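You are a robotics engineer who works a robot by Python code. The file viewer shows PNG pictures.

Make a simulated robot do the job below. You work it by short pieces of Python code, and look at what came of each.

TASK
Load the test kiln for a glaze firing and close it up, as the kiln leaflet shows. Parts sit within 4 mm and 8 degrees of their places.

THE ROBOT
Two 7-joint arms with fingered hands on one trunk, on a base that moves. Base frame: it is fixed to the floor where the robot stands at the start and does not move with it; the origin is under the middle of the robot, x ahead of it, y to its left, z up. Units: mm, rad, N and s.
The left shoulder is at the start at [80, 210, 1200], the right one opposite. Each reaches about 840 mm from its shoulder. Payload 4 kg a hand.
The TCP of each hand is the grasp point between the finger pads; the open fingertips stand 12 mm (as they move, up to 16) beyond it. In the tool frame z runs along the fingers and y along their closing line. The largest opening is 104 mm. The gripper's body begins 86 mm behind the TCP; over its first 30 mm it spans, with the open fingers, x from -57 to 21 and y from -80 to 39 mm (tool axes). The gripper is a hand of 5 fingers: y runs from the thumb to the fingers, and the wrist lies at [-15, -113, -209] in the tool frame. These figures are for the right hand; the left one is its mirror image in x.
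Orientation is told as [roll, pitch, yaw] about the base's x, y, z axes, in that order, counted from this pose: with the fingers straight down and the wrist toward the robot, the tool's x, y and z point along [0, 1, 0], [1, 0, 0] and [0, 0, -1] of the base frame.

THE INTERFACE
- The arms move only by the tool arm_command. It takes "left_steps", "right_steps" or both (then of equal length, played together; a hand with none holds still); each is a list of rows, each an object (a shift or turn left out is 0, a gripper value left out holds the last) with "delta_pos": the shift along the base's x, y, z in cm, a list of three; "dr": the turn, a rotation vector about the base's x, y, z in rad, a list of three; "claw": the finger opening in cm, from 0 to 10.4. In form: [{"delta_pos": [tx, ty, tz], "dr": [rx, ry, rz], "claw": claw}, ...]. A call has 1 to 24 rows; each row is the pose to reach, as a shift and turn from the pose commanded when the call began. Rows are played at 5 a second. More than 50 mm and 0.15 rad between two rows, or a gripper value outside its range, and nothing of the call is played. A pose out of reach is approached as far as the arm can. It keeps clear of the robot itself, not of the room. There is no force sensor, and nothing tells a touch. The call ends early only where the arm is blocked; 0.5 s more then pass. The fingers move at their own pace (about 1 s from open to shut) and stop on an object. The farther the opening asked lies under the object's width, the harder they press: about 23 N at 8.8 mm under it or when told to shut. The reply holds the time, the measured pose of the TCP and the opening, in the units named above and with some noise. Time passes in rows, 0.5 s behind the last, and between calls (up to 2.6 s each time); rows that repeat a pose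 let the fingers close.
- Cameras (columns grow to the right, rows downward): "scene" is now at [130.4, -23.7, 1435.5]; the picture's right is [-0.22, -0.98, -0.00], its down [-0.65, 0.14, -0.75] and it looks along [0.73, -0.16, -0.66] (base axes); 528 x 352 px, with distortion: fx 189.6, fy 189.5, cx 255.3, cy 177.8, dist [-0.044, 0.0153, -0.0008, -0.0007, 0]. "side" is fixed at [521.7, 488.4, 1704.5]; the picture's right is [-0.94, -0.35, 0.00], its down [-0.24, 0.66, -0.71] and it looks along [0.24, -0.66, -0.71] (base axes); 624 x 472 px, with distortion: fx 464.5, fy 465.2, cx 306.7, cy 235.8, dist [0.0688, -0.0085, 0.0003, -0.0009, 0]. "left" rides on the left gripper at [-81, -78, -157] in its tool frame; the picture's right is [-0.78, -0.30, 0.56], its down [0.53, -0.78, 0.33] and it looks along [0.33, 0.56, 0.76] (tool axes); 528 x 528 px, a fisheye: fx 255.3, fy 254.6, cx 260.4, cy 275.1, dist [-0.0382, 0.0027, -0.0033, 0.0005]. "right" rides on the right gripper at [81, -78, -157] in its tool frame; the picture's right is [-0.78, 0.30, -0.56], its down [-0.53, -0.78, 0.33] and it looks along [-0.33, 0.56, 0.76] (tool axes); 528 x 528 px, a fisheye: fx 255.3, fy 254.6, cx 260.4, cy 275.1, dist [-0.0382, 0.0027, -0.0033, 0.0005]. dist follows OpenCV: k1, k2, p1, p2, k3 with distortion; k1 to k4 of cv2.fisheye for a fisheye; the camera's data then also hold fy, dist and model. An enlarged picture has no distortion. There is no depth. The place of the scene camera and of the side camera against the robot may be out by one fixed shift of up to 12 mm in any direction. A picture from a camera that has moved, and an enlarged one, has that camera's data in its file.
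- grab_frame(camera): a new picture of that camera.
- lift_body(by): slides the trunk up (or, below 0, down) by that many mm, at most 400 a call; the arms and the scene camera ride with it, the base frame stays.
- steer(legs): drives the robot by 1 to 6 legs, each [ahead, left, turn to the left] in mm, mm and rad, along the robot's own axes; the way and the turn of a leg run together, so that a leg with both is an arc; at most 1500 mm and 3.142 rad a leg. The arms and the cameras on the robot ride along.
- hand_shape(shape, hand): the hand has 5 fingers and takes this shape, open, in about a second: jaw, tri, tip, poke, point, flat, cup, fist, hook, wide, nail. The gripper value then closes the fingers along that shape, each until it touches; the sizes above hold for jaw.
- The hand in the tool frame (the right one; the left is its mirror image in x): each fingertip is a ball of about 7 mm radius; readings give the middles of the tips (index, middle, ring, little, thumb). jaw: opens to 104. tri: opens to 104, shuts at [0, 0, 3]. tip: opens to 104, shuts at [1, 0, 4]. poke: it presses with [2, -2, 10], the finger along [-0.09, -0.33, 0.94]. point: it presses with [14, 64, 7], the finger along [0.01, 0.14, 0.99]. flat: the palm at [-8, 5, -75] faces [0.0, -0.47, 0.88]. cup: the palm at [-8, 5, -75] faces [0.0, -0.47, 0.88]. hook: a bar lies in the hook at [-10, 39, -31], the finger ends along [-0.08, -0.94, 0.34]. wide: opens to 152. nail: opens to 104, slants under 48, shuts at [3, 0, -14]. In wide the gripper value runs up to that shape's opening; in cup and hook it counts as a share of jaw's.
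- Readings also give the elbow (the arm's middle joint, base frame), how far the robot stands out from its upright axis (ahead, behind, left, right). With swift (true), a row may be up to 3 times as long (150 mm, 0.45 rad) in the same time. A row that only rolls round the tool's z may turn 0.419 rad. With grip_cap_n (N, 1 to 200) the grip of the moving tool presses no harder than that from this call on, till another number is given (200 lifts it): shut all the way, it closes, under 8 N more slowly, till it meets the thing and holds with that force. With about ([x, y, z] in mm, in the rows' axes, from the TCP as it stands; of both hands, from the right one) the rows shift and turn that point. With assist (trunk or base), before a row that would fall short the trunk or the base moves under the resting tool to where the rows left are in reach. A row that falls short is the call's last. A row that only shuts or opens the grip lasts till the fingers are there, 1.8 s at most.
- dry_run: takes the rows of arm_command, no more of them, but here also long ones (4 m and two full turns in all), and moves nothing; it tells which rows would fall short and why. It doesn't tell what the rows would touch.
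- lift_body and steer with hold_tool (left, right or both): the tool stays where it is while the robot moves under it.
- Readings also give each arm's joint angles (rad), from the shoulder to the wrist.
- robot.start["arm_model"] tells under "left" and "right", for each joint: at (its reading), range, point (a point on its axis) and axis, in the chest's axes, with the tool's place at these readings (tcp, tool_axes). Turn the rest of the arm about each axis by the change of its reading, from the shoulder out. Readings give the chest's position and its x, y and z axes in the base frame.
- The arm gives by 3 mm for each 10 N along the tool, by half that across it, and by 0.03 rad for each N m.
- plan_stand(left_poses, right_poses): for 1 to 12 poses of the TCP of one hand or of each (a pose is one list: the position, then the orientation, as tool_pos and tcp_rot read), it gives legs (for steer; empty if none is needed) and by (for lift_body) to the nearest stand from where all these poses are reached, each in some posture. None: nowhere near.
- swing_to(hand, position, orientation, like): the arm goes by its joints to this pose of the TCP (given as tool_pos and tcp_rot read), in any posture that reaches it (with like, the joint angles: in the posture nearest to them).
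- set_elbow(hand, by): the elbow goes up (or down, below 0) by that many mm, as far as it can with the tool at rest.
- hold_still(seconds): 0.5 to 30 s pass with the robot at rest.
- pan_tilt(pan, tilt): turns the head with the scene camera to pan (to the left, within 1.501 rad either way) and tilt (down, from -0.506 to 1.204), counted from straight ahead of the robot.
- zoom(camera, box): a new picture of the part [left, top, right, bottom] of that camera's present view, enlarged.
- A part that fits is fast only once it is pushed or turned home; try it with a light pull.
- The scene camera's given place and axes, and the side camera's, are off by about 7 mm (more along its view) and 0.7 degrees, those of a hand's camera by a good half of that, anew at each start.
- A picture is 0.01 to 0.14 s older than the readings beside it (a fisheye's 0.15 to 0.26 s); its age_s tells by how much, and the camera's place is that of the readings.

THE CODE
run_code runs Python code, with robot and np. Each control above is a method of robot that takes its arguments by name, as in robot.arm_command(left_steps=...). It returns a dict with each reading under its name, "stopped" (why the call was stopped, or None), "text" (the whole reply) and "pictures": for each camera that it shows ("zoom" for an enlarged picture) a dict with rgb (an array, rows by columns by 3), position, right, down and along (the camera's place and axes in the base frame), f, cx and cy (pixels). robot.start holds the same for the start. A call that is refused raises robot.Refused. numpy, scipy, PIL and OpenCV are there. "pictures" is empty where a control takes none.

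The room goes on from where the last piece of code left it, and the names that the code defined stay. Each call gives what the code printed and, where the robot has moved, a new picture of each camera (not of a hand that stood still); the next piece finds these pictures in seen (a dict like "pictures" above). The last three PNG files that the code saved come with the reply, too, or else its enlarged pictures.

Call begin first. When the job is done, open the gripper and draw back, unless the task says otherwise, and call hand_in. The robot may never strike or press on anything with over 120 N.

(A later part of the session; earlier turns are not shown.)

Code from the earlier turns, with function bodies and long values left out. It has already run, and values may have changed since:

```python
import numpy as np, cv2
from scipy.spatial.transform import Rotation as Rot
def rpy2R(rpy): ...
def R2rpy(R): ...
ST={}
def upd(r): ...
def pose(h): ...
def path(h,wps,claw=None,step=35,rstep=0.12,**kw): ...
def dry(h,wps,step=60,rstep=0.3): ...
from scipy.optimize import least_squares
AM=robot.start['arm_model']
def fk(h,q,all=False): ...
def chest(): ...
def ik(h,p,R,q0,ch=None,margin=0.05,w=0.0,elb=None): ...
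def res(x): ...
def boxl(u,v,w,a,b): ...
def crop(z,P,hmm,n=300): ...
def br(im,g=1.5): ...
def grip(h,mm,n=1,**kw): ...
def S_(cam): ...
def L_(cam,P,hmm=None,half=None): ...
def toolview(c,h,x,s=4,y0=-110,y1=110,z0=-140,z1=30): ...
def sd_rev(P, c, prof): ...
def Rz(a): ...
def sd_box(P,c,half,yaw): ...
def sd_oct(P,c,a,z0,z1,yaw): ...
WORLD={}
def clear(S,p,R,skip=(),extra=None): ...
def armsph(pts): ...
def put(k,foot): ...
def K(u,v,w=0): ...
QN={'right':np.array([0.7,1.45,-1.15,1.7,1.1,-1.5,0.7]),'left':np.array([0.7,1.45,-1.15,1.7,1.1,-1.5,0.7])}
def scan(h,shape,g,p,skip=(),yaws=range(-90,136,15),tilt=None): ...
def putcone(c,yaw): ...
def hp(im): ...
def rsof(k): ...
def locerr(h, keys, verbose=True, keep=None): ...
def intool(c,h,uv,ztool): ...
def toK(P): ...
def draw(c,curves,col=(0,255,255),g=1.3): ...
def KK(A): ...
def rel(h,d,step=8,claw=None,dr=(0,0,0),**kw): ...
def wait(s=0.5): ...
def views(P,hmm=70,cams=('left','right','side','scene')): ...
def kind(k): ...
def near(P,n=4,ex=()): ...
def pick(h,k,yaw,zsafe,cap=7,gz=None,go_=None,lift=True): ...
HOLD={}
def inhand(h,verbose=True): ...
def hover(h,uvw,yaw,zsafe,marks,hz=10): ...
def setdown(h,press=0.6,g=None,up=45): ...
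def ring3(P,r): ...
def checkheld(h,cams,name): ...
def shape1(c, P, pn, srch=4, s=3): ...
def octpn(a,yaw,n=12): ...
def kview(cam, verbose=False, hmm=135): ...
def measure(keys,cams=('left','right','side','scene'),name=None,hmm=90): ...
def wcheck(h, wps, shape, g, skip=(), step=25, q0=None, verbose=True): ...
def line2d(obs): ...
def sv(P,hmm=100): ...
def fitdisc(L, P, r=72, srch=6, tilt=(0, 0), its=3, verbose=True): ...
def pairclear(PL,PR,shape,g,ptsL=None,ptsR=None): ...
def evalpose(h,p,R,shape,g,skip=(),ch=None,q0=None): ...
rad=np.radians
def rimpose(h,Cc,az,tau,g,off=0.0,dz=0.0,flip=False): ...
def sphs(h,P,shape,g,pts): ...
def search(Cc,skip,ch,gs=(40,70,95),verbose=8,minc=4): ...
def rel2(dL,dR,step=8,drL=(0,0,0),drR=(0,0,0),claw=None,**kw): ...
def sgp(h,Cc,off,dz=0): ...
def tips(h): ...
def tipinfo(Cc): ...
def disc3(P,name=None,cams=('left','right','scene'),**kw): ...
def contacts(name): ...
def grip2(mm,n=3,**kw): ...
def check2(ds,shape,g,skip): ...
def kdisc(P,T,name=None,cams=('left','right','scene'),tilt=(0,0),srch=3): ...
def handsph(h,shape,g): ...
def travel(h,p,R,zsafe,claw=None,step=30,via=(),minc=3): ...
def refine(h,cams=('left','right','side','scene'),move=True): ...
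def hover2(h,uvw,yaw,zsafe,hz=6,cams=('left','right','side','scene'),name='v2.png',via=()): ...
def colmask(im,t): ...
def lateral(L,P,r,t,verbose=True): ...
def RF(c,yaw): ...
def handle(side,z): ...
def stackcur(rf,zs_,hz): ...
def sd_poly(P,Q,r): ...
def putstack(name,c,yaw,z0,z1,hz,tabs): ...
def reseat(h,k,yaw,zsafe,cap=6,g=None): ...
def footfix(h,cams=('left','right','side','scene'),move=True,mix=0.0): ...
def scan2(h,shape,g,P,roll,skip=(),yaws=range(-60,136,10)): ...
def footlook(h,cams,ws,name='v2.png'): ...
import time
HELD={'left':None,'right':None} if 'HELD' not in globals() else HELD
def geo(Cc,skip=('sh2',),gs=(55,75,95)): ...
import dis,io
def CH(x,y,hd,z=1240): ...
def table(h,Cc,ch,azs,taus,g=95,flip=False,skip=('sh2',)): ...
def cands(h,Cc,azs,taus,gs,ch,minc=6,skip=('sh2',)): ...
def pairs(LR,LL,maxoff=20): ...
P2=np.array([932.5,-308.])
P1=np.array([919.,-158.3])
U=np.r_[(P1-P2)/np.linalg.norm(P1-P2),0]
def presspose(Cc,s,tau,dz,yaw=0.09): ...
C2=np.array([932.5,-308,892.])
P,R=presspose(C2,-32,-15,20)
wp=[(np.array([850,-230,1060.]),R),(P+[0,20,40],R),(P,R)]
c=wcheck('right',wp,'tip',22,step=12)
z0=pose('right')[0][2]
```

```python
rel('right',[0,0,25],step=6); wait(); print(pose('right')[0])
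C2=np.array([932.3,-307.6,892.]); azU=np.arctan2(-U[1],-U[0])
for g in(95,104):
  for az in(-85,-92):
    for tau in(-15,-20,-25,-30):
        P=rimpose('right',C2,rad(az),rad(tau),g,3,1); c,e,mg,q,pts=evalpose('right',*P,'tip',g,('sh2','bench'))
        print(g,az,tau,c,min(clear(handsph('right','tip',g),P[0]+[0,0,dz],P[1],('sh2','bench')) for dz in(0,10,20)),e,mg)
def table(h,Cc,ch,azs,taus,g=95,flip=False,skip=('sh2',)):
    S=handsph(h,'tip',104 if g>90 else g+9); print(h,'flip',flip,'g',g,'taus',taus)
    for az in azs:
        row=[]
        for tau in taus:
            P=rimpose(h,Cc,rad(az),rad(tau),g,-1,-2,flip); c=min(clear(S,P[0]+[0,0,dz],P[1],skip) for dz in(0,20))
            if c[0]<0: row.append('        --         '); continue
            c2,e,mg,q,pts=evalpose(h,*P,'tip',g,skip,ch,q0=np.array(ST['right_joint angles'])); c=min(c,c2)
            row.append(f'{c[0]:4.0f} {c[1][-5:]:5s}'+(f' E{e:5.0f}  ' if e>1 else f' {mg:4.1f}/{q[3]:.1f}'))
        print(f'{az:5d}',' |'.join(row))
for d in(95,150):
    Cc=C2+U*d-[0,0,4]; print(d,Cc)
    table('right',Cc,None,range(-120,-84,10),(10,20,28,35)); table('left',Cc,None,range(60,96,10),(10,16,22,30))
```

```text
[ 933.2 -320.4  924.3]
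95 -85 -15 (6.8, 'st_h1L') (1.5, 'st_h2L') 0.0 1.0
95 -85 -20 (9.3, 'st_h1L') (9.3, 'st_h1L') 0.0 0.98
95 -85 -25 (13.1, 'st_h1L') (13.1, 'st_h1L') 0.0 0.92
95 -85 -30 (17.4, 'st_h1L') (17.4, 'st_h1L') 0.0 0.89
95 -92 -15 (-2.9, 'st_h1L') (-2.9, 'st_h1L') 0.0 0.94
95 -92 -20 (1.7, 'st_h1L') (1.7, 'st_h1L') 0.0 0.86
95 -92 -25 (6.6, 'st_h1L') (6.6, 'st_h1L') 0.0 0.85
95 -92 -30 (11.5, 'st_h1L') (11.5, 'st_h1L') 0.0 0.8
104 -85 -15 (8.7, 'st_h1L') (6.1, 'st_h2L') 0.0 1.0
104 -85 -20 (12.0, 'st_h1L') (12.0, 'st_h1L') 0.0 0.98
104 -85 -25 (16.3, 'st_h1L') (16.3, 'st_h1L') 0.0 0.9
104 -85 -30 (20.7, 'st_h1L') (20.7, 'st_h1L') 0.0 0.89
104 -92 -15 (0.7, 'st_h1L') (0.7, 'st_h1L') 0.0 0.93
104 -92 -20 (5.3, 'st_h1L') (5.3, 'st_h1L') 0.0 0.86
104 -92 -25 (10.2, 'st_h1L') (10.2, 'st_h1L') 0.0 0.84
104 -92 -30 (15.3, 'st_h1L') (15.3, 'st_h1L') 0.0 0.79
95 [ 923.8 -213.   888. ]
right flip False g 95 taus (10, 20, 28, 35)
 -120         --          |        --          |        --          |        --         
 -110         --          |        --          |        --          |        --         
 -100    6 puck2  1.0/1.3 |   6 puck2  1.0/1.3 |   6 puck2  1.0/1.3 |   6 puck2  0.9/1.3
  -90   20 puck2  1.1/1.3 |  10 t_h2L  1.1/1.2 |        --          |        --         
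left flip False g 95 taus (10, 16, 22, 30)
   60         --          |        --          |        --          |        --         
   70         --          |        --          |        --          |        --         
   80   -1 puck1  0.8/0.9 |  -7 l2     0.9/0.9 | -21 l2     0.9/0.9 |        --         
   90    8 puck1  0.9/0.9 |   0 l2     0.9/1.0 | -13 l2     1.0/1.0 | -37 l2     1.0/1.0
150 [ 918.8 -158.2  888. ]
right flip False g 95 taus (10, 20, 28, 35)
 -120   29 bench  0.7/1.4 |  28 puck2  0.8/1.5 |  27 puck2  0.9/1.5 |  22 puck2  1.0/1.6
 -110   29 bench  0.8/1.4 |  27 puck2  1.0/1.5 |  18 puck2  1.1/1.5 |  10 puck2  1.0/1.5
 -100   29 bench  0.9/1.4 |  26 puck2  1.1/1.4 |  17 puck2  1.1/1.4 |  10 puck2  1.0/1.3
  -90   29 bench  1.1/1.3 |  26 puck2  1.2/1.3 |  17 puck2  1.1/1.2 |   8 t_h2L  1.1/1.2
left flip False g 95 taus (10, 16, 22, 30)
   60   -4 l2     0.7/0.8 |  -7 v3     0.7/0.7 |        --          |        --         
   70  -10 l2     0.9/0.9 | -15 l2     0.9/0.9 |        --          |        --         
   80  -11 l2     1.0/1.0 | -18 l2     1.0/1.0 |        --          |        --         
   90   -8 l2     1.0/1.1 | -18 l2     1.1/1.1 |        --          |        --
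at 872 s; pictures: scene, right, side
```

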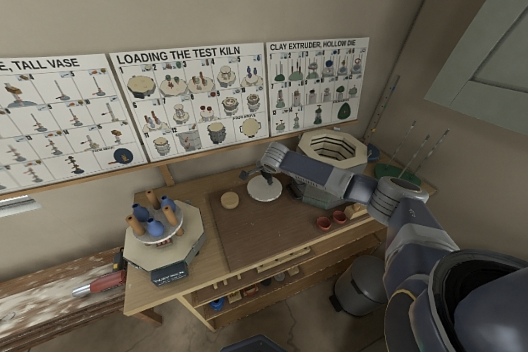

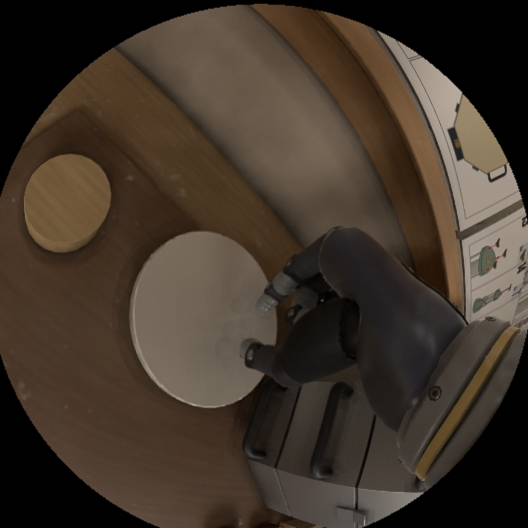

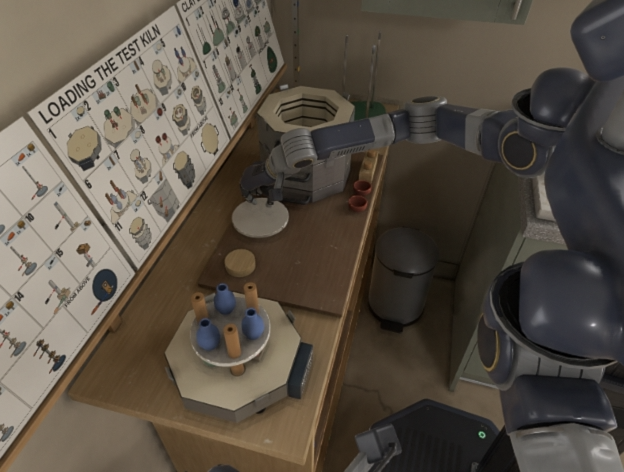

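```python
q=np.array(ST['right_joint angles']); o=fk('right',q,all=True); print([np.shape(a) for a in o]); print(np.round(o[2]))
q_,e,pts=ik('right',*pose('right'),q); print(pts.round()); print(armsph(pts).round().astype(int).tolist())
def ik2(h,p,R,ch,ez,q0=None,w=0.02):
    cp,cR=ch or chest(); pl=cR.T@(np.array(p)-cp); Rl=cR.T@R; rg=np.array(AM[h]['range']); lo,hi=rg[:,0]+0.02,rg[:,1]-0.02
    def f(q):
        P,T,pts,axs=fk(h,q,all=True)
        return np.r_[P-pl,200*Rot.from_matrix(T@Rl.T).as_rotvec(),w*(pts[3][2]+cp[2]-ez)]
    s=least_squares(f,np.clip(QN[h] if q0 is None else q0,lo+1e-3,hi-1e-3),bounds=(lo,hi),max_nfev=40)
    P,T,pts,axs=fk(h,s.x,all=True)
    return s.x,np.linalg.norm(s.fun[:6]),np.array(pts)@cR.T+cp
KL=[k for k in WORLD if k[0] in'lvs' and len(k)==2]+['kiln','sh1']
def kclear(A): return min((round(float((WORLD[k][0](A[:,:3],*WORLD[k][1:])-A[:,3]).min()),0),k) for k in KL)
for ch in(CH(298,-84,0,1245),CH(320,-180,0,1245),CH(320,-180,0,1300)):
  for d in(90,150):
    Cc=C2+U*d-[0,0,4]
    for az,tau in((85,10),(85,20),(95,10),(95,20)):
        P=rimpose('left',Cc,rad(az),rad(tau),95,-1,-2); S=handsph('left','tip',104); Sw=np.c_[S[:,:3]@P[1].T+P[0],S[:,3]]; row=[]
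        for ez in(1150,1200,1250):
            q,e,pts=ik2('left',*P,ch,ez); row.append((int(pts[3][2]),kclear(armsph(pts)),round(e,1),round(q[3],2)))
        print(ch[0],d,az,tau,'hand',kclear(Sw),row)
```

```text
[(3,), (3, 3), (7, 3), (7, 3)]
[[  77. -208.   71.]
 [  77. -208.    1.]
 [ 143. -261.  -31.]
 [ 283. -401. -104.]
 [ 350. -329. -102.]
 [ 515. -210. -112.]
 [ 559. -220. -166.]]
[[ 377. -291. 1315.]
 [ 377. -291. 1245.]
 [ 443. -344. 1214.]
 [ 584. -482. 1140.]
 [ 651. -411. 1142.]
 [ 817. -292. 1131.]
 [ 860. -303. 1076.]]
[[584, -482, 1140, 58], [631, -444, 1138, 58], [677, -406, 1136, 58], [724, -368, 1134, 58], [770, -330, 1133, 58], [817, -292, 1131, 58], [584, -482, 1140, 62], [532, -434, 1167, 62], [480, -387, 1193, 62], [428, -339, 1219, 62], [377, -291, 1245, 62]]
[ 298  -84 1245] 90 85 10 hand (71.0, 'l2') [(1150, (16.0, 'l2'), 0.0, 0.89), (1200, (34.0, 'l2'), 0.0, 0.89), (1242, (45.0, 'l2'), 0.0, 0.89)]
[ 298  -84 1245] 90 85 20 hand (37.0, 'l2') [(1150, (-2.0, 'l2'), 0.0, 0.95), (1199, (7.0, 'l2'), 0.0, 0.95), (1235, (15.0, 'l2'), 0.1, 0.95)]
[ 298  -84 1245] 90 95 10 hand (67.0, 'kiln') [(1150, (26.0, 'l2'), 0.0, 0.94), (1200, (42.0, 'l2'), 0.0, 0.94), (1250, (60.0, 'l2'), 0.0, 0.94)]
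[ 298  -84 1245] 90 95 20 hand (50.0, 'l2') [(1149, (11.0, 'l2'), 0.0, 1.03), (1200, (19.0, 'l2'), 0.0, 1.03), (1249, (30.0, 'l2'), 0.0, 1.03)]
[ 298  -84 1245] 150 85 10 hand (19.0, 'l2') [(1149, (-2.0, 'l2'), 0.0, 1.07), (1200, (8.0, 'l2'), 0.0, 1.07), (1250, (16.0, 'l2'), 0.0, 1.07)]
[ 298  -84 1245] 150 85 20 hand (-11.0, 'l2') [(1149, (-14.0, 'l2'), 0.0, 1.09), (1200, (-14.0, 'l2'), 0.0, 1.09), (1250, (-14.0, 'l2'), 0.0, 1.09)]
[ 298  -84 1245] 150 95 10 hand (26.0, 'kiln') [(1150, (5.0, 'l2'), 0.0, 1.12), (1200, (14.0, 'l2'), 0.0, 1.12), (1249, (24.0, 'l2'), 0.0, 1.12)]
[ 298  -84 1245] 150 95 20 hand (-4.0, 'l2') [(1150, (-10.0, 'l2'), 0.0, 1.19), (1199, (-7.0, 'l2'), 0.0, 1.19), (1249, (-7.0, 'l2'), 0.0, 1.19)]
[ 320 -180 1245] 90 85 10 hand (71.0, 'l2') [(1150, (16.0, 'l2'), 0.0, 1.22), (1200, (34.0, 'l2'), 0.0, 1.22), (1249, (46.0, 'l2'), 0.0, 1.22)]
[ 320 -180 1245] 90 85 20 hand (37.0, 'l2') [(1149, (-2.0, 'l2'), 0.0, 1.23), (1200, (7.0, 'l2'), 0.0, 1.23), (1250, (19.0, 'l2'), 0.0, 1.23)]
[ 320 -180 1245] 90 95 10 hand (67.0, 'kiln') [(1149, (25.0, 'l2'), 0.0, 1.27), (1200, (41.0, 'l2'), 0.0, 1.27), (1249, (59.0, 'l2'), 0.0, 1.27)]
[ 320 -180 1245] 90 95 20 hand (50.0, 'l2') [(1150, (12.0, 'l2'), 0.0, 1.32), (1200, (19.0, 'l2'), 0.0, 1.32), (1249, (29.0, 'l2'), 0.0, 1.32)]
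[ 320 -180 1245] 150 85 10 hand (19.0, 'l2') [(1150, (-2.0, 'l2'), 0.0, 1.31), (1200, (8.0, 'l2'), 0.0, 1.31), (1249, (16.0, 'l2'), 0.0, 1.31)]
[ 320 -180 1245] 150 85 20 hand (-11.0, 'l2') [(1150, (-14.0, 'l2'), 0.0, 1.3), (1200, (-14.0, 'l2'), 0.0, 1.3), (1250, (-14.0, 'l2'), 0.0, 1.3)]
[ 320 -180 1245] 150 95 10 hand (26.0, 'kiln') [(1149, (7.0, 'l2'), 0.0, 1.38), (1200, (15.0, 'l2'), 0.0, 1.38), (1249, (25.0, 'l2'), 0.0, 1.38)]
[ 320 -180 1245] 150 95 20 hand (-4.0, 'l2') [(1150, (-8.0, 'l2'), 0.0, 1.4), (1200, (-7.0, 'l2'), 0.0, 1.4), (1249, (-7.0, 'l2'), 0.0, 1.4)]
[ 320 -180 1300] 90 85 10 hand (71.0, 'l2') [(1150, (21.0, 'l2'), 0.0, 1.1), (1199, (36.0, 'l2'), 0.0, 1.1), (1238, (44.0, 'l2'), 0.0, 1.1)]
[ 320 -180 1300] 90 85 20 hand (37.0, 'l2') [(1150, (0.0, 'l2'), 0.0, 1.1), (1200, (8.0, 'l2'), 0.0, 1.1), (1250, (19.0, 'l2'), 0.0, 1.1)]
[ 320 -180 1300] 90 95 10 hand (67.0, 'kiln') [(1150, (32.0, 'l2'), 0.0, 1.16), (1200, (44.0, 'l2'), 0.0, 1.16), (1249, (59.0, 'l2'), 0.0, 1.16)]
[ 320 -180 1300] 90 95 20 hand (50.0, 'l2') [(1150, (15.0, 'l2'), 0.0, 1.2), (1199, (21.0, 'l2'), 0.0, 1.2), (1249, (30.0, 'l2'), 0.0, 1.2)]
[ 320 -180 1300] 150 85 10 hand (19.0, 'l2') [(1150, (-0.0, 'l2'), 0.0, 1.2), (1199, (9.0, 'l2'), 0.0, 1.2), (1250, (16.0, 'l2'), 0.0, 1.2)]
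[ 320 -180 1300] 150 85 20 hand (-11.0, 'l2') [(1150, (-14.0, 'l2'), 0.0, 1.18), (1200, (-14.0, 'l2'), 0.0, 1.18), (1250, (-14.0, 'l2'), 0.0, 1.18)]
[ 320 -180 1300] 150 95 10 hand (26.0, 'kiln') [(1150, (9.0, 'l2'), 0.0, 1.27), (1200, (16.0, 'l2'), 0.0, 1.27), (1250, (25.0, 'l2'), 0.0, 1.27)]
[ 320 -180 1300] 150 95 20 hand (-4.0, 'l2') [(1149, (-7.0, 'l2'), 0.0, 1.28), (1200, (-7.0, 'l2'), 0.0, 1.28), (1249, (-7.0, 'l2'), 0.0, 1.28)]
at 872 s; pictures: none, as the robot has not moved
```

```python
def hw(h,P,g): S=handsph(h,'tip',g); return np.c_[S[:,:3]@P[1].T+P[0],S[:,3]]
def wc(A,skip=('sh2','bench')): return min((round(float((v[0](A[:,:3],*v[1:])-A[:,3]).min()),1),k) for k,v in WORLD.items() if k not in skip)
res=[]; ch=None
for d in(70,80,90,96):
    Cc=C2+U*d-[0,0,4]; LL={}
    for h,azs,taus,ez in(('right',(-96,-92,-88,-84),(10,14,18,22,26),1160),('left',(84,88,92,96,100),(10,14,18,22,26),1210)):
        L=[]
        for az in azs:
            for tau in taus:
                P=rimpose(h,Cc,rad(az),rad(tau),95,-1,-2); A=hw(h,P,104); q,e,pts=ik2(h,*P,ch,ez)
                c=wc(np.vstack([A,armsph(pts)]),('sh2','bench','puck1','puck2')); cp_=wc(hw(h,P,95),[k for k in WORLD if not k.startswith('puck')])
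                if cp_[0]>5: L.append((c,az,tau,cp_[0],A[-5:]))
        LL[h]=L
    for a in LL['right']:
        for b in LL['left']:
            A,B=a[-1],b[-1]; dd=(np.linalg.norm(A[:,None,:3]-B[None,:,:3],axis=2)-A[:,None,3]-B[None,:,3]).min()
            if dd>2 and abs(b[1]-a[1]-180)<=10: res.append((min(a[0][0]+4,b[0][0]),d,a[:4],b[:4],round(dd,1)))
res.sort(key=lambda r:-r[0])
for r in res[:14]: print(r)
P=sgp('right',C2,-1,-2),sgp('left',C2,-1,-2); print('earlier hold, camera gap',pairclear(P[1],P[0],'tip',95))
```

```text
(13.7, 96, ((11.4, 'st_h2L'), -96, 26, 12.0), ((13.7, 'l2'), 88, 18, 6.8), 6.6)
(11.5, 90, ((7.5, 'st_h2L'), -96, 26, 8.7), ((17.1, 'l2'), 88, 18, 6.0), 6.6)
(10.3, 90, ((7.5, 'st_h2L'), -96, 26, 8.7), ((10.3, 'l2'), 92, 22, 10.2), 13.9)
(9.7, 90, ((5.7, 'st_h2L'), -92, 22, 14.2), ((10.3, 'l2'), 92, 22, 10.2), 6.5)
(7.0, 96, ((11.4, 'st_h2L'), -96, 26, 12.0), ((7.0, 'l2'), 92, 22, 10.5), 13.9)
(7.0, 96, ((9.7, 'st_h2L'), -92, 22, 17.4), ((7.0, 'l2'), 92, 22, 10.5), 6.5)
(6.5, 96, ((2.5, 'st_h2L'), -84, 18, 21.9), ((7.0, 'l2'), 92, 22, 10.5), 5.1)
(6.5, 96, ((2.5, 'st_h2L'), -84, 18, 21.9), ((8.7, 'l2'), 100, 26, 9.4), 6.6)
(5.9, 90, ((17.2, 'st_h2L'), -96, 22, 8.7), ((5.9, 'l2'), 88, 22, 6.0), 6.5)
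(5.9, 90, ((7.5, 'st_h2L'), -96, 26, 8.7), ((5.9, 'l2'), 88, 22, 6.0), 20.2)
(5.9, 90, ((5.7, 'st_h2L'), -92, 22, 14.2), ((5.9, 'l2'), 88, 22, 6.0), 12.6)
(5.9, 90, ((7.2, 'st_h2L'), -88, 18, 19.6), ((5.9, 'l2'), 88, 22, 6.0), 5.1)
(5.8, 70, ((5.1, 'st_h2L'), -88, 14, 12.0), ((5.8, 'l2'), 88, 26, 8.8), 5.5)
(5.5, 70, ((1.5, 'st_h2L'), -92, 18, 7.2), ((5.8, 'l2'), 88, 26, 8.8), 12.7)
earlier hold, camera gap 39.2
at 872 s; pictures: none, as the robot has not moved
```

```python
def side_list(h,Cc,azs,taus,gs,ch,ez,minc=8):
    L=[]; rg=np.array(AM[h]['range'])
    for g in gs:
      for az in azs:
        for tau in taus:
            P=rimpose(h,Cc,rad(az),rad(tau),g,-1,-2); A=hw(h,P,min(104,g+14)); c=min(wc(A),wc(A+[0,0,15,0]))
            if c[0]<minc: continue
            q,e,pts=ik2(h,*P,ch,ez); mg=np.min(np.r_[q-rg[:,0],rg[:,1]-q])
            if e>0.6 or mg<0.2 or q[3]<0.65: continue
            Ar=armsph(pts); ca=wc(Ar)
            L.append((c,az,tau,g,ca,round(mg,2),round(q[3],2),np.vstack([A[-8:],Ar])))
    return L
t0=time.time()
for ch in(CH(335,-180,-0.1,1245),):
  for sh in[(-3,24),(-11,21)]:
    Cc=C2+[sh[0],sh[1],-4]
    LR=side_list('right',Cc,range(-165,-129,5),(30,38,46,54),(70,90),ch,1130); LL=side_list('left',Cc,range(25,61,5),(-14,-7,0,7,14),(70,90),ch,1220)
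    out=[]
    for a in LR:
        for b in LL:
            o=abs(b[1]-a[1]-180)
            if o>15: continue
            A,B=a[-1],b[-1]; dd=(np.linalg.norm(A[:,None,:3]-B[None,:,:3],axis=2)-A[:,None,3]-B[None,:,3]).min()
            out.append((round(min(a[0][0],b[0][0],a[4][0],b[4][0]*0.5,dd+4)-0.1*o+0.03*(a[3]+b[3]-180),1),a[:7],b[:7],round(dd)))
    out.sort(key=lambda r:-r[0]); print(sh,len(LR),len(LL),time.time()-t0)
    for r in out[:8]: print('  ',r)
```

```text
(-3, 24) 23 11 9.816099882125854
   (12.1, ((15.7, 'st_h0L'), -150, 46, 90, (97.7, 'st_body'), 0.31, 1.65), ((12.1, 'ledge'), 30, -7, 90, (28.7, 'ledge'), 0.65, 0.81), 8)
   (11.6, ((15.7, 'st_h0L'), -150, 46, 90, (97.7, 'st_body'), 0.31, 1.65), ((12.7, 'ledge'), 25, -14, 70, (35.2, 'ledge'), 0.56, 0.83), 11)
   (10.5, ((15.7, 'st_h0L'), -150, 46, 90, (97.7, 'st_body'), 0.31, 1.65), ((11.6, 'ledge'), 35, -7, 70, (32.8, 'ledge'), 0.62, 0.84), 9)
   (8.2, ((9.3, 'st_h1L'), -145, 46, 70, (93.9, 'st_body'), 0.21, 1.69), ((12.5, 'puck1'), 30, -14, 90, (52.1, 'ledge'), 0.61, 0.91), 11)
   (8.2, ((9.3, 'st_h1L'), -145, 46, 70, (93.9, 'st_body'), 0.21, 1.69), ((12.1, 'ledge'), 30, -7, 90, (28.7, 'ledge'), 0.65, 0.81), 23)
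   (8.2, ((15.7, 'st_h0L'), -150, 46, 90, (97.7, 'st_body'), 0.31, 1.65), ((9.8, 'ledge'), 40, 0, 70, (22.4, 'ledge'), 0.73, 0.82), 19)
   (8.1, ((10.3, 'st_h1L'), -145, 38, 70, (78.5, 'st_body'), 0.36, 1.67), ((9.8, 'ledge'), 40, 0, 70, (22.4, 'ledge'), 0.73, 0.82), 9)
   (8.1, ((9.3, 'st_h1L'), -145, 46, 70, (93.9, 'st_body'), 0.21, 1.69), ((17.2, 'puck1'), 35, -14, 70, (55.2, 'ledge'), 0.57, 0.93), 10)
(-11, 21) 21 21 22.303197860717773
   (10.0, ((11.6, 'st_h1L'), -145, 38, 70, (82.8, 'st_body'), 0.33, 1.7), ((14.4, 'ledge'), 25, -7, 90, (26.2, 'ledge'), 0.69, 0.79), 8)
   (9.9, ((11.6, 'st_h1L'), -145, 38, 70, (82.8, 'st_body'), 0.33, 1.7), ((13.3, 'ledge'), 30, -7, 70, (30.1, 'ledge'), 0.7, 0.82), 8)
   (8.9, ((11.6, 'st_h1L'), -145, 38, 70, (82.8, 'st_body'), 0.33, 1.7), ((10.6, 'puck1'), 40, 0, 70, (30.7, 'ledge'), 0.73, 0.86), 9)
   (8.7, ((11.9, 'st_h1L'), -145, 38, 90, (77.3, 'st_body'), 0.34, 1.68), ((10.4, 'ledge'), 35, 0, 70, (18.5, 'ledge'), 0.75, 0.78), 9)
   (8.1, ((11.6, 'st_h1L'), -145, 38, 70, (82.8, 'st_body'), 0.33, 1.7), ((10.4, 'ledge'), 35, 0, 70, (18.5, 'ledge'), 0.75, 0.78), 16)
   (7.6, ((11.6, 'st_h1L'), -145, 38, 70, (82.8, 'st_body'), 0.33, 1.7), ((17.9, 'ledge'), 25, -14, 70, (43.4, 'ledge'), 0.69, 0.87), 6)
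   (7.6, ((8.1, 'st_h1L'), -145, 54, 90, (94.9, 'b1'), 0.43, 1.68), ((11.1, 'puck1'), 30, -14, 90, (60.3, 'ledge'), 0.56, 0.95), 23)
   (7.6, ((8.1, 'st_h1L'), -145, 54, 90, (94.9, 'b1'), 0.43, 1.68), ((11.1, 'puck1'), 30, -7, 90, (36.9, 'ledge'), 0.72, 0.85), 39)
at 872 s; pictures: none, as the robot has not moved
```

```python
def side_list(h,Cc,azs,taus,gs,ch,ez,minc=8,flip=False):
    L=[]; rg=np.array(AM[h]['range'])
    for g in gs:
      for az in azs:
        for tau in taus:
            P=rimpose(h,Cc,rad(az),rad(tau),g,-1,-2,flip); A=hw(h,P,min(104,g+14)); c=min(wc(A),wc(A+[0,0,15,0]))
            if c[0]<minc: continue
            q,e,pts=ik2(h,*P,ch,ez); mg=np.min(np.r_[q-rg[:,0],rg[:,1]-q])
            if e>0.6 or mg<0.2 or q[3]<0.65: continue
            Ar=armsph(pts); ca=wc(Ar)
            L.append((c,az,tau,g,ca,round(mg,2),round(q[3],2),np.vstack([A[-23:],Ar])))
    return L
t0=time.time()
for ch in(CH(335,-180,-0.1,1245),):
  for sh in[(0,0),(-3,24),(-14,19),(-23,5)]:
    Cc=C2+[sh[0],sh[1],-4]
    LR=side_list('right',Cc,range(-190,-149,6),(30,40,50),(70,90),ch,1150,flip=True); LL=side_list('left',Cc,range(0,43,6),(-28,-21,-14,-7),(70,90),ch,1220)
    out=[]
    for a in LR:
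        for b in LL:
            o=abs(b[1]-a[1]-180)
            if o>22: continue
            A,B=a[-1],b[-1]; dd=(np.linalg.norm(A[:,None,:3]-B[None,:,:3],axis=2)-A[:,None,3]-B[None,:,3]).min()
            out.append((round(min(a[0][0],b[0][0],a[4][0],b[4][0]*0.5,dd+4,24)-0.25*o+0.03*(a[3]+b[3]-180),1),a[:7],b[:7],round(dd)))
    out.sort(key=lambda r:-r[0]); print(sh,len(LR),len(LL),time.time()-t0)
    for r in out[:6]: print('  ',r)
```

```text
(0, 0) 13 43 10.144107580184937
   (19.5, ((28.9, 'b1'), -178, 50, 70, (28.7, 'st_t11'), 0.53, 1.6), ((29.2, 'ledge'), 0, -28, 90, (41.2, 'ledge'), 0.68, 0.74), 24)
   (19.5, ((20.0, 'st_h0L'), -178, 50, 90, (22.9, 'st_t11'), 0.54, 1.57), ((29.2, 'ledge'), 0, -28, 90, (41.2, 'ledge'), 0.68, 0.74), 23)
   (18.1, ((25.0, 'st_t11'), -184, 40, 90, (21.8, 'st_t11'), 0.64, 1.57), ((29.2, 'ledge'), 0, -28, 90, (41.2, 'ledge'), 0.68, 0.74), 15)
   (16.3, ((28.9, 'b1'), -178, 50, 70, (28.7, 'st_t11'), 0.53, 1.6), ((21.2, 'ledge'), 12, -21, 90, (40.4, 'ledge'), 0.71, 0.75), 15)
   (16.3, ((26.8, 'st_h0L'), -184, 50, 90, (45.7, 'st_t11'), 0.52, 1.62), ((29.2, 'ledge'), 0, -28, 90, (41.2, 'ledge'), 0.68, 0.74), 13)
   (16.3, ((20.0, 'st_h0L'), -178, 50, 90, (22.9, 'st_t11'), 0.54, 1.57), ((31.6, 'ledge'), 6, -28, 90, (53.0, 'ledge'), 0.71, 0.81), 13)
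(-3, 24) 18 38 19.856972217559814
   (20.6, ((28.9, 'puck2'), -178, 50, 90, (40.4, 'st_t11'), 0.54, 1.59), ((22.8, 'puck2'), 0, -28, 90, (42.2, 'ledge'), 0.53, 0.83), 23)
   (20.4, ((23.3, 'st_t11'), -172, 50, 70, (21.5, 'st_t11'), 0.59, 1.56), ((24.2, 'puck2'), 6, -28, 90, (54.1, 'ledge'), 0.58, 0.89), 24)
   (20.0, ((27.1, 'st_t11'), -178, 40, 70, (23.8, 'st_t11'), 0.64, 1.56), ((22.8, 'puck2'), 0, -28, 90, (42.2, 'ledge'), 0.53, 0.83), 22)
   (20.0, ((31.5, 'puck2'), -178, 50, 70, (45.9, 'st_t11'), 0.52, 1.61), ((22.8, 'puck2'), 0, -28, 90, (42.2, 'ledge'), 0.53, 0.83), 24)
   (19.8, ((23.3, 'st_t11'), -172, 50, 70, (21.5, 'st_t11'), 0.59, 1.56), ((24.8, 'puck2'), 6, -28, 70, (46.6, 'ledge'), 0.65, 0.85), 25)
   (19.1, ((23.3, 'st_t11'), -172, 50, 70, (21.5, 'st_t11'), 0.59, 1.56), ((21.9, 'ledge'), 12, -21, 90, (41.4, 'ledge'), 0.67, 0.84), 25)
(-14, 19) 20 46 29.37887954711914
   (19.6, ((23.7, 'st_t11'), -172, 50, 90, (21.9, 'st_t11'), 0.61, 1.57), ((20.6, 'puck2'), 12, -21, 90, (52.8, 'ledge'), 0.58, 0.89), 23)
   (19.3, ((23.7, 'st_t11'), -172, 50, 90, (21.9, 'st_t11'), 0.61, 1.57), ((20.9, 'puck2'), 12, -21, 70, (45.3, 'ledge'), 0.66, 0.85), 25)
   (19.1, ((23.7, 'st_t11'), -172, 50, 90, (21.9, 'st_t11'), 0.61, 1.57), ((19.6, 'puck2'), 6, -21, 90, (41.0, 'ledge'), 0.71, 0.83), 33)
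   (19.0, ((26.3, 'b1'), -172, 50, 70, (27.3, 'st_t11'), 0.59, 1.6), ((20.6, 'puck2'), 12, -21, 90, (52.8, 'ledge'), 0.58, 0.89), 25)
   (19.0, ((23.7, 'st_t11'), -172, 50, 90, (21.9, 'st_t11'), 0.61, 1.57), ((19.5, 'puck2'), 6, -28, 90, (64.4, 'l2'), 0.57, 0.94), 23)
   (18.7, ((26.3, 'b1'), -172, 50, 70, (27.3, 'st_t11'), 0.59, 1.6), ((20.9, 'puck2'), 12, -21, 70, (45.3, 'ledge'), 0.66, 0.85), 27)
(-23, 5) 20 55 40.43623900413513
   (23.2, ((26.6, 'st_h0L'), -178, 50, 90, (44.4, 'st_t11'), 0.5, 1.65), ((23.7, 'puck2'), 0, -28, 90, (63.1, 'l2'), 0.63, 0.9), 23)
   (22.6, ((30.1, 'st_t11'), -178, 40, 70, (26.8, 'st_t11'), 0.61, 1.63), ((23.7, 'puck2'), 0, -28, 90, (63.1, 'l2'), 0.63, 0.9), 22)
   (22.6, ((36.5, 'st_h0L'), -178, 50, 70, (50.7, 'st_t11'), 0.49, 1.68), ((23.7, 'puck2'), 0, -28, 90, (63.1, 'l2'), 0.63, 0.9), 24)
   (21.1, ((24.6, 'b1'), -172, 50, 70, (29.0, 'st_t11'), 0.56, 1.62), ((23.7, 'puck2'), 0, -28, 90, (63.1, 'l2'), 0.63, 0.9), 35)
   (21.1, ((26.6, 'st_h0L'), -178, 50, 90, (44.4, 'st_t11'), 0.5, 1.65), ((22.1, 'puck2'), 6, -21, 90, (51.2, 'ledge'), 0.67, 0.84), 23)
   (21.0, ((24.6, 'b1'), -172, 50, 70, (29.0, 'st_t11'), 0.56, 1.62), ((22.1, 'puck2'), 6, -28, 90, (72.5, 'l2'), 0.54, 0.96), 24)
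at 872 s; pictures: none, as the robot has not moved
```

```python
R0=rpy2R([0,0,0.5]); wp=[(pose('right')[0]+[-10,30,60],pose('right')[1]),(np.array([800,-230,1100.]),rpy2R([0,0,0.1])),(np.array([660,-200,1140.]),R0)]
print(dry('right',wp)[:60]); c=wcheck('right',wp,'tip',22,step=15)
assert c>8
path('right',wp,step=30); wait()
r=upd(robot.steer(legs=[[42,-93,-0.1]])); wait(1); print(r['stopped'],ST['robot x, y, heading'],ST['chest position'],pose('right')[0],pose('left')[0])
upd(robot.pan_tilt(pan=0.0,tilt=0.72))
for cam in('scene','side','left','right'): kview(cam,True)
x=disc3(C2,None,cams=('right','side','scene'))
```

```text
every row is in reach
right fingertips at the last pose, as 
clearance (28.5, 'ledge', [929.0, -308.0, 948.0]) joint margin 0.3 q [0.92, 1.53, -1.0, 2.26, 1.43, -1.6, 0.79] elbow [ 545. -539. 1223.]
None [335.3, -178.5, -0.1] [335.0, -178.4, 1249.3] [ 686.4 -330.7 1139.9] [ 704.8  253.  1150.6]
scene shift [-0.  -0.8  0. ] 1.67
side shift [-0.3 -0.2  0. ] 2.06
left shift [-0.5  0.4  0. ] 2.27
disc [ 933.1 -308.5  890.9] slopes [0.007, -0.002] inliers 284 of 331
at 884 s; pictures: scene, right, left, side, 2133_zoom.png, 2135_zoom.png, 2137_zoom.png
```

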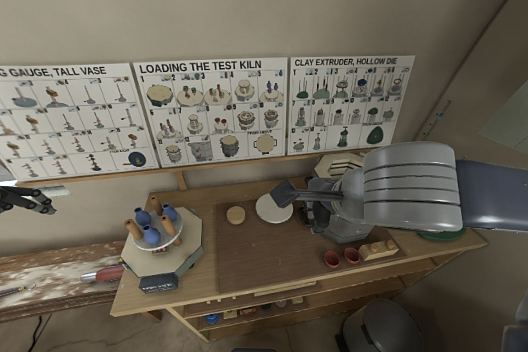

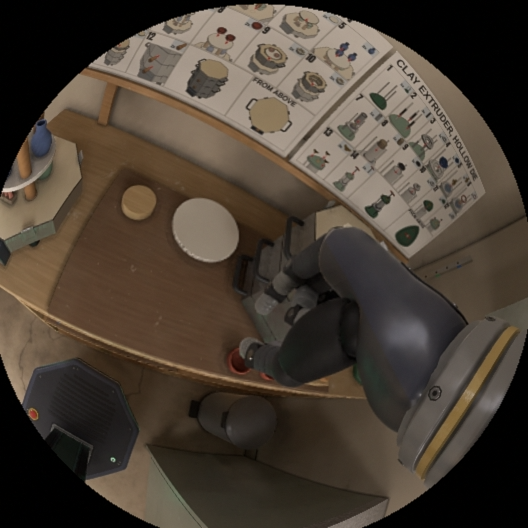

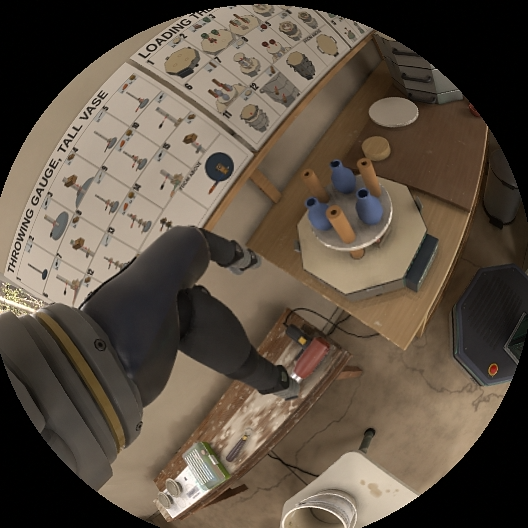

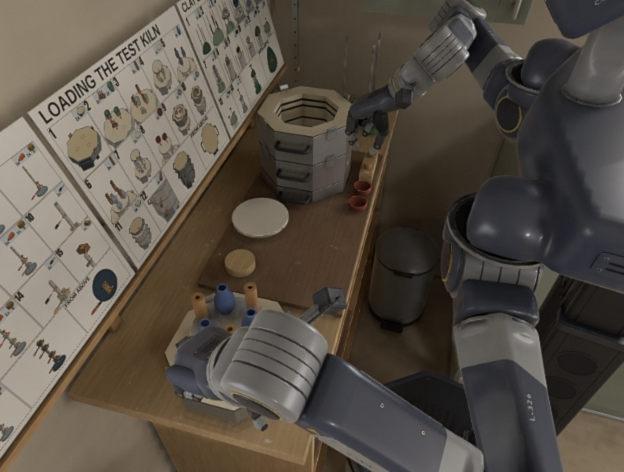

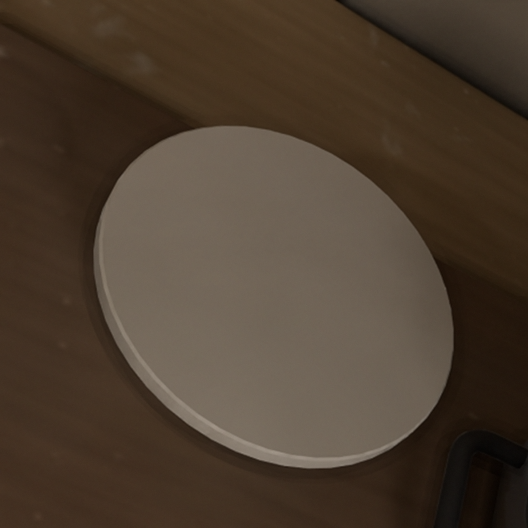

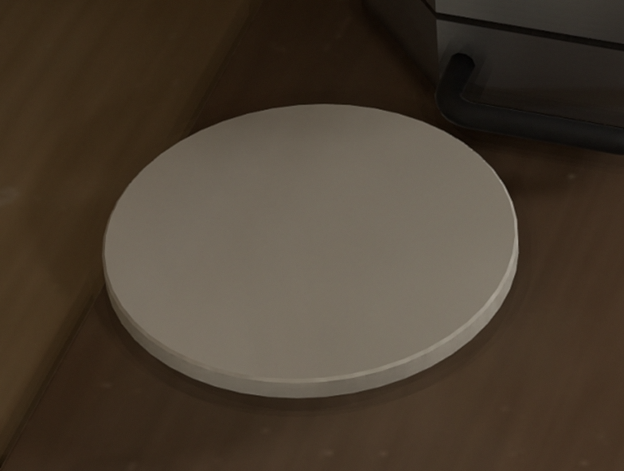

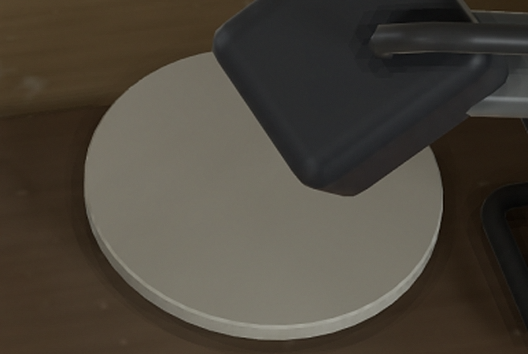

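```python
upd(robot.hand_shape(shape='tip',hand='left')); grip('right',104,3)
C2=np.array([932.5,-308,892.]); Cc=C2-[0,0,4]
SG={'right':(rad(-178),rad(48),88,True),'left':(rad(7),rad(-23),95,False)}
for h,ez in(('left',1220),('right',1150)):
    P=sgp(h,Cc,-1,-2); A=hw(h,P,104); q,e,pts=ik2(h,*P,None,ez); print(h,P[0],np.round(R2rpy(P[1]),2),wc(A),wc(armsph(pts)),e,np.round(q,2).tolist(),pts[3].round(),pts[5].round())
print('pair',pairclear(sgp('left',Cc,-1,-2),sgp('right',Cc,-1,-2),'tip',95))
T2=K(0,0,136.8); print(T2)
for C in(Cc+[0,0,20],Cc+[-50,10,30],np.array([830,-230,1000]),np.array([815,-160,1080]),np.array([815,-50,1080]),T2+[0,0,20],T2-[0,0,4]):
    o=[]; AA=[]
    for h,ez in(('left',max(1220,C[2]+200)),('right',1170)):
        P=sgp(h,C,-1,-2); A=hw(h,P,95); q,e,pts=ik2(h,*P,None,ez); o.append((wc(A),wc(armsph(pts)),round(e,1),np.round(q,1).tolist())); AA.append(np.vstack([A,armsph(pts)]))
    A,B=AA; print(C.round(),round((np.linalg.norm(A[:,None,:3]-B[None,:,:3],axis=2)-A[:,None,3]-B[None,:,3]).min())); print('    ',o[0]); print('    ',o[1])
```

```text
left [ 987.1 -301.7  889.4] [ 0.4  0.  -1.4] (15.6, 'puck2') (82.4, 'l2') 3.0366829241222245e-13 [0.01, 1.44, -2.13, 0.93, 0.79, -0.35, 0.78] [ 731.   17. 1219.] [ 855. -210. 1066.]
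right [ 870.4 -309.7  888.2] [-0.8  0.   1.6] (10.3, 'st_t11') (7.0, 'st_t11') 3.4725016376235845e-13 [0.76, 1.21, -1.83, 1.51, 1.46, -0.61, -1.74] [ 563. -618. 1150.] [ 763. -406. 1079.]
pair -27.6
[ 814.5   72.3 1056.7]
[ 932. -308.  908.] -28
     ((18.6, 'puck2'), (84.3, 'l2'), 0.0, [0.0, 1.4, -2.0, 1.0, 0.8, -0.4, 0.7])
     ((11.4, 'st_t11'), (8.2, 'st_t11'), 0.0, [0.8, 1.3, -1.8, 1.5, 1.5, -0.6, -1.7])
[ 882. -298.  918.] -28
     ((31.3, 'puck2'), (78.3, 'l2'), 0.0, [0.2, 1.4, -2.0, 1.3, 0.6, -0.6, 0.8])
     ((42.6, 'st_h1L'), (52.8, 'st_t11'), 0.0, [0.8, 1.3, -1.9, 1.8, 1.3, -0.6, -1.5])
[ 830 -230 1000] -28
     ((82.9, 'ledge'), (99.5, 'l2'), 0.0, [0.5, 1.5, -1.7, 1.7, 0.7, -0.8, 0.6])
     ((126.6, 'st_h2L'), (131.3, 'st_body'), 0.0, [0.7, 1.3, -1.7, 2.0, 1.1, -0.9, -1.1])
[ 815 -160 1080] -28
     ((95.4, 'ledge'), (164.6, 'l2'), 0.0, [0.8, 1.7, -1.6, 1.9, 1.0, -0.8, 0.4])
     ((131.7, 'l2'), (103.2, 'st_body'), 0.0, [0.4, 1.3, -1.3, 2.0, 1.1, -1.3, -0.9])
[ 815  -50 1080] -28
     ((30.6, 'v3'), (155.8, 'l2'), 0.0, [1.1, 1.7, -1.6, 1.9, 1.3, -0.7, 0.0])
     ((44.2, 'l2'), (82.9, 'st_t11'), 0.0, [-0.0, 1.3, -1.3, 1.8, 0.9, -1.3, -0.7])
[ 814.   72. 1077.] -28
     ((18.3, 'v1'), (156.0, 'l3'), 0.0, [1.4, 1.7, -1.6, 1.8, 1.9, -0.6, -0.7])
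     ((29.8, 'l3'), (154.9, 'st_t11'), 0.0, [-0.5, 1.3, -1.2, 1.3, 0.8, -1.3, -0.8])
[ 814.   72. 1053.] -28
     ((-4.8, 'v1'), (133.1, 'l3'), 0.0, [1.4, 1.6, -1.6, 1.8, 1.8, -0.6, -0.7])
     ((14.7, 'l2'), (148.9, 'st_t11'), 0.0, [-0.4, 1.3, -1.3, 1.3, 0.8, -1.2, -0.7])
at 893 s; pictures: scene, right, left, side
```

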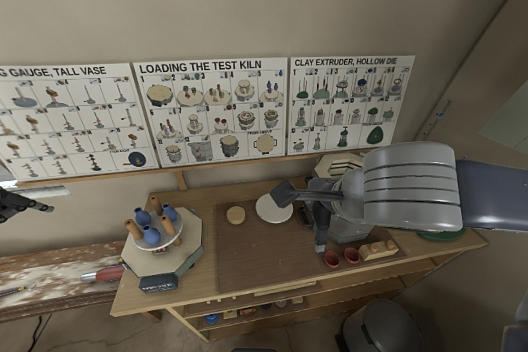

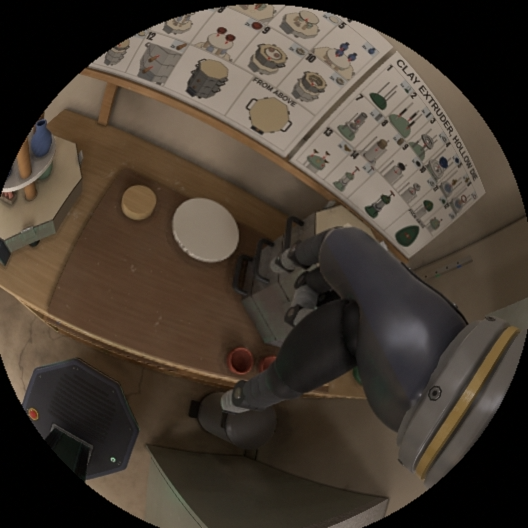

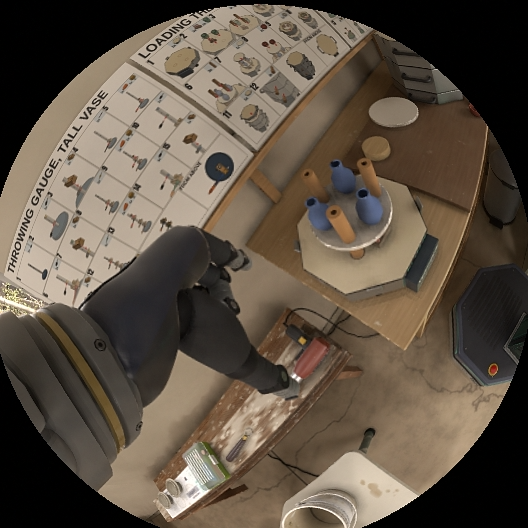

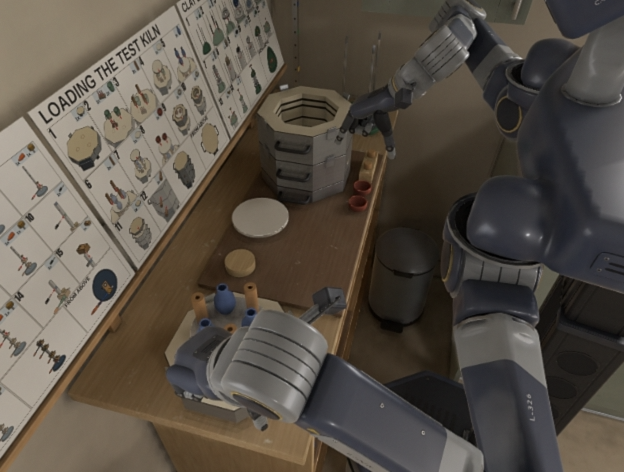

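```python
print(HELD,HOLD)
PL,PR=sgp('left',Cc,-1,-2),sgp('right',Cc,-1,-2); A,B=hw('left',PL,95),hw('right',PR,95); print(len(A),len(B))
D=np.linalg.norm(A[:,None,:3]-B[None,:,:3],axis=2)-A[:,None,3]-B[None,:,3]
for k in np.argsort(D.ravel())[:8]:
    i,j=np.unravel_index(k,D.shape); print(round(D[i,j]),i,handsph('left','tip',95)[i].round(),(A[i,:3]-Cc).round(),j,handsph('right','tip',95)[j].round(),(B[j,:3]-Cc).round())
print(WORLD['v1'][1:])
A=hw('left',sgp('left',T2-[0,0,4],-1,-2),95); d=WORLD['v1'][0](A[:,:3],*WORLD['v1'][1:])-A[:,3]; i=d.argmin(); print(i,d[i],A[i]-np.r_[T2,0])
print(PL[1].round(2),PR[1].round(2))
print(hw('left',PL,95)[[0,45]]-np.r_[Cc,0],hw('right',PR,88)[[0,45]]-np.r_[Cc,0])
```

```text
{'left': None, 'right': None} {'left': {'k': 's3', 'dz': 41.5, 'F': array([791.8,  24.4, 919.9]), 'R': array([[ 1., -0.,  0.],
       [-0., -1.,  0.],
       [ 0.,  0., -1.]]), 'down': 6.279905992315889}, 'right': {'k': 'l2', 'dz': 62.935346987809, 'F': array([791.8,  24.4, 976.4]), 'R': array([[-0.6,  0.6,  0.4],
       [ 0.5,  0.8, -0.4],
       [-0.5,  0. , -0.8]]), 'down': 6.867864993609942}}
79 79
-28 74 [ -88.  -88. -172.   34.] [-125.   19.  113.] 68 [ -36.  -16. -106.   20.] [-115.   -1.  101.]
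-25 74 [ -88.  -88. -172.   34.] [-125.   19.  113.] 67 [-39.   3. -97.  17.] [-113.   18.   90.]
-16 74 [ -88.  -88. -172.   34.] [-125.   19.  113.] 69 [ -33.  -36. -116.   22.] [-117.  -19.  112.]
-13 74 [ -88.  -88. -172.   34.] [-125.   19.  113.] 63 [ -14.  -16. -106.   20.] [-127.  -12.   87.]
-10 74 [ -88.  -88. -172.   34.] [-125.   19.  113.] 62 [-15.   3. -97.  17.] [-127.    5.   74.]
-8 74 [ -88.  -88. -172.   34.] [-125.   19.  113.] 66 [-42.  22. -88.  15.] [-111.   36.   79.]
-6 74 [ -88.  -88. -172.   34.] [-125.   19.  113.] 64 [ -14.  -36. -116.   22.] [-127.  -29.  100.]
-1 75 [ -88.  -95. -175.   15.] [-130.   25.  115.] 68 [ -36.  -16. -106.   20.] [-115.   -1.  101.]
(array([832.9, 113.7, 976.4]), [(0, 12), (12, 17.5), (24, 19.7), (38, 18), (50, 9), (62.8, 10)])
45 -4.792633246066259 [ 25.3  51.7 -15.3   8. ]
[[ 0.7  0.5  0.4]
 [ 0.6 -0.8  0.1]
 [ 0.3  0.2 -0.9]] [[-0.6 -0.3  0.7]
 [-0.5  0.9  0. ]
 [-0.7 -0.4 -0.7]]
[[ 85.8 -38.1   7.9   7. ]
 [ 25.3  51.7 -11.3   8. ]] [[-77.1  42.5 -20.6   7. ]
 [-42.  -46.7  17.1   8. ]]
at 893 s; pictures: none, as the robot has not moved
```

```python
R0=np.array([[0,1,0],[1,0,0],[0,0,-1.]]).T
import types
def allnames(co):
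    s=set(co.co_names)
    for c in co.co_consts:
        if isinstance(c,types.CodeType): s|=allnames(c)
    return s
G_=globals(); used={}
for n,fn in list(G_.items()):
    if isinstance(fn,types.FunctionType) and fn.__globals__ is G_:
        for ins in [i for co in [fn.__code__]+[c for c in fn.__code__.co_consts if isinstance(c,types.CodeType)] for i in dis.get_instructions(co)]:
            if ins.opname=='LOAD_GLOBAL' and ins.argval in G_ and not callable(G_[ins.argval]) and not isinstance(G_[ins.argval],types.ModuleType): used.setdefault(ins.argval,set()).add(n)
for k,v in used.items(): print(k,sorted(v)[:6])
print(ST['right_tcp_rot'],pose('right')[1].round(2))
for h,ez in(('left',1220),('right',1150)):
    P=sgp(h,Cc,-1,-2); A=hw(h,P,104); q,e,pts=ik2(h,*P,None,ez); print(h,P[0],wc(A),wc(armsph(pts)),round(e,1),np.round(q,2).tolist(),pts[3].round(),pts[5].round())
for C in(Cc,Cc+[0,0,20],Cc+[-50,10,30],np.array([830,-230,1000]),np.array([815,-160,1080]),np.array([815,-50,1080]),T2+[0,0,20],T2-[0,0,4]):
    o=[]; AA=[]
    for h,ez in(('left',max(1220,C[2]+200)),('right',1170)):
        P=sgp(h,C,-1,-2); A=hw(h,P,95); q,e,pts=ik2(h,*P,None,ez); o.append((wc(A),wc(armsph(pts)),round(e,1),np.round(q,1).tolist())); AA.append(np.vstack([A,armsph(pts)]))
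    A,B=AA; print(C.round(),round((np.linalg.norm(A[:,None,:3]-B[None,:,:3],axis=2)-A[:,None,3]-B[None,:,3]).min())); print('    ',o[0]); print('    ',o[1])
```

```text
robot ['Z', 'check2', 'dry', 'grab', 'grip', 'grip2']
AM ['evalpose', 'f', 'fk', 'ik', 'ik2', 'iks']
R0 ['R2rpy', 'rpy2R']
ST ['chest', 'look', 'pick', 'pose', 'presspose', 'reseat']
sift ['match']
O ['calview', 'feats', 'rect']
eu ['calview', 'feats', 'rect']
ev ['calview', 'feats', 'rect']
LAST ['L_', 'look', 'snap']
Pg ['warp']
ref ['feats', 'warp']
pts ['feats']
best ['feats']
U0 ['feats']
SS ['feats']
V0 ['feats']
VIEWS ['calview']
NV ['unpack']
NP ['unpack']
ci_ ['poses']
RV ['poses']
PV ['poses']
CAL ['fix']
SH ['fix']
HELD ['handsph', 'hover2']
HOLD ['checkheld', 'footfix', 'footlook', 'handsph', 'hover', 'hover2']
PROF ['checkheld', 'handsph', 'put', 'search']
HT ['checkheld', 'footfix', 'footlook', 'handsph', 'inhand', 'measure']
WORLD ['clear', 'kclear', 'pick', 'put', 'putcone', 'putstack']
KC ['K', 'kview', 'toK']
KY ['K', 'toK']
QN ['evalpose', 'ik2', 'scan']
RS ['rsof']
OBJ ['locerr', 'measure', 'near', 'pick', 'reseat', 'setdown']
HIDE ['near', 'pick', 'setdown']
GZ ['pick', 'reseat']
GO ['pick', 'reseat', 'setdown']
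TARGET ['measure', 'reseat', 'setdown']
KOFF ['kview']
KPN ['kview']
nW ['line2d']
SG ['sgp']
BELLY ['footfix']
U ['presspose']
KL ['kclear']
[0.0, 0.001, -0.106] [[ 0.1  1.  -0. ]
 [ 1.  -0.1  0. ]
 [ 0.  -0.  -1. ]]
left [ 986.9 -301.8  889.3] (32.1, 'ledge') (39.9, 'ledge') 0.1 [0.01, 1.39, -1.94, 0.72, 1.97, -0.46, -0.95] [ 729.   18. 1202.] [ 906. -197. 1088.]
right [ 870.5 -309.7  888.4] (19.7, 'st_h0L') (18.3, 'st_t11') 0.0 [0.86, 1.2, -2.0, 1.56, 1.5, -0.17, -1.43] [ 540. -634. 1150.] [ 729. -428. 1040.]
[ 932. -308.  888.] 17
     ((32.1, 'ledge'), (39.9, 'ledge'), 0.1, [0.0, 1.4, -1.9, 0.7, 2.0, -0.5, -0.9])
     ((21.6, 'st_t11'), (18.4, 'st_t11'), 0.0, [0.8, 1.3, -2.1, 1.6, 1.6, -0.1, -1.4])
[ 932. -308.  908.] 17
     ((21.8, 'ledge'), (39.9, 'ledge'), 0.1, [0.0, 1.4, -1.9, 0.8, 1.8, -0.5, -0.9])
     ((20.9, 'st_t11'), (17.7, 'st_t11'), 0.0, [0.9, 1.3, -2.0, 1.6, 1.4, -0.2, -1.3])
[ 882. -298.  918.] 17
     ((24.7, 'puck2'), (81.1, 'l2'), 0.0, [0.2, 1.4, -1.9, 1.1, 1.5, -0.5, -0.5])
     ((50.8, 'st_h1L'), (65.1, 'st_t11'), 0.0, [1.0, 1.3, -2.1, 1.8, 0.8, -0.2, -0.7])
[ 830 -230 1000] 17
     ((89.0, 'ledge'), (103.7, 'l2'), 0.0, [0.5, 1.5, -1.6, 1.5, 1.3, -0.8, -0.4])
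     ((133.1, 'st_h1L'), (135.9, 'st_body'), 0.0, [0.9, 1.3, -1.9, 2.1, 0.5, -0.6, -0.3])
[ 815 -160 1080] 17
     ((100.6, 'ledge'), (156.7, 'poster'), 0.0, [0.7, 1.7, -1.6, 1.7, 1.6, -0.8, -0.5])
     ((119.6, 'l2'), (124.5, 'st_body'), 0.0, [0.5, 1.3, -1.5, 2.2, 0.7, -1.0, -0.2])
[ 815  -50 1080] 17
     ((38.3, 'v3'), (147.6, 'poster'), 0.0, [1.1, 1.7, -1.5, 1.7, 1.9, -0.9, -0.9])
     ((35.7, 'l2'), (80.3, 'st_t11'), 0.0, [0.1, 1.3, -1.5, 1.9, 0.5, -1.1, -0.1])
[ 814.   72. 1077.] 17
     ((36.9, 'v1'), (138.0, 'poster'), 0.0, [1.3, 1.7, -1.6, 1.6, 2.1, -1.0, -1.3])
     ((25.4, 'l3'), (133.3, 'st_t11'), 0.0, [-0.4, 1.3, -1.4, 1.5, 0.5, -1.1, -0.1])
[ 814.   72. 1053.] 17
     ((20.9, 'v1'), (138.0, 'poster'), 0.0, [1.3, 1.6, -1.6, 1.6, 2.1, -1.0, -1.3])
     ((13.3, 'l3'), (130.6, 'st_t11'), 0.0, [-0.4, 1.3, -1.4, 1.5, 0.4, -1.1, 0.0])
at 893 s; pictures: none, as the robot has not moved
```

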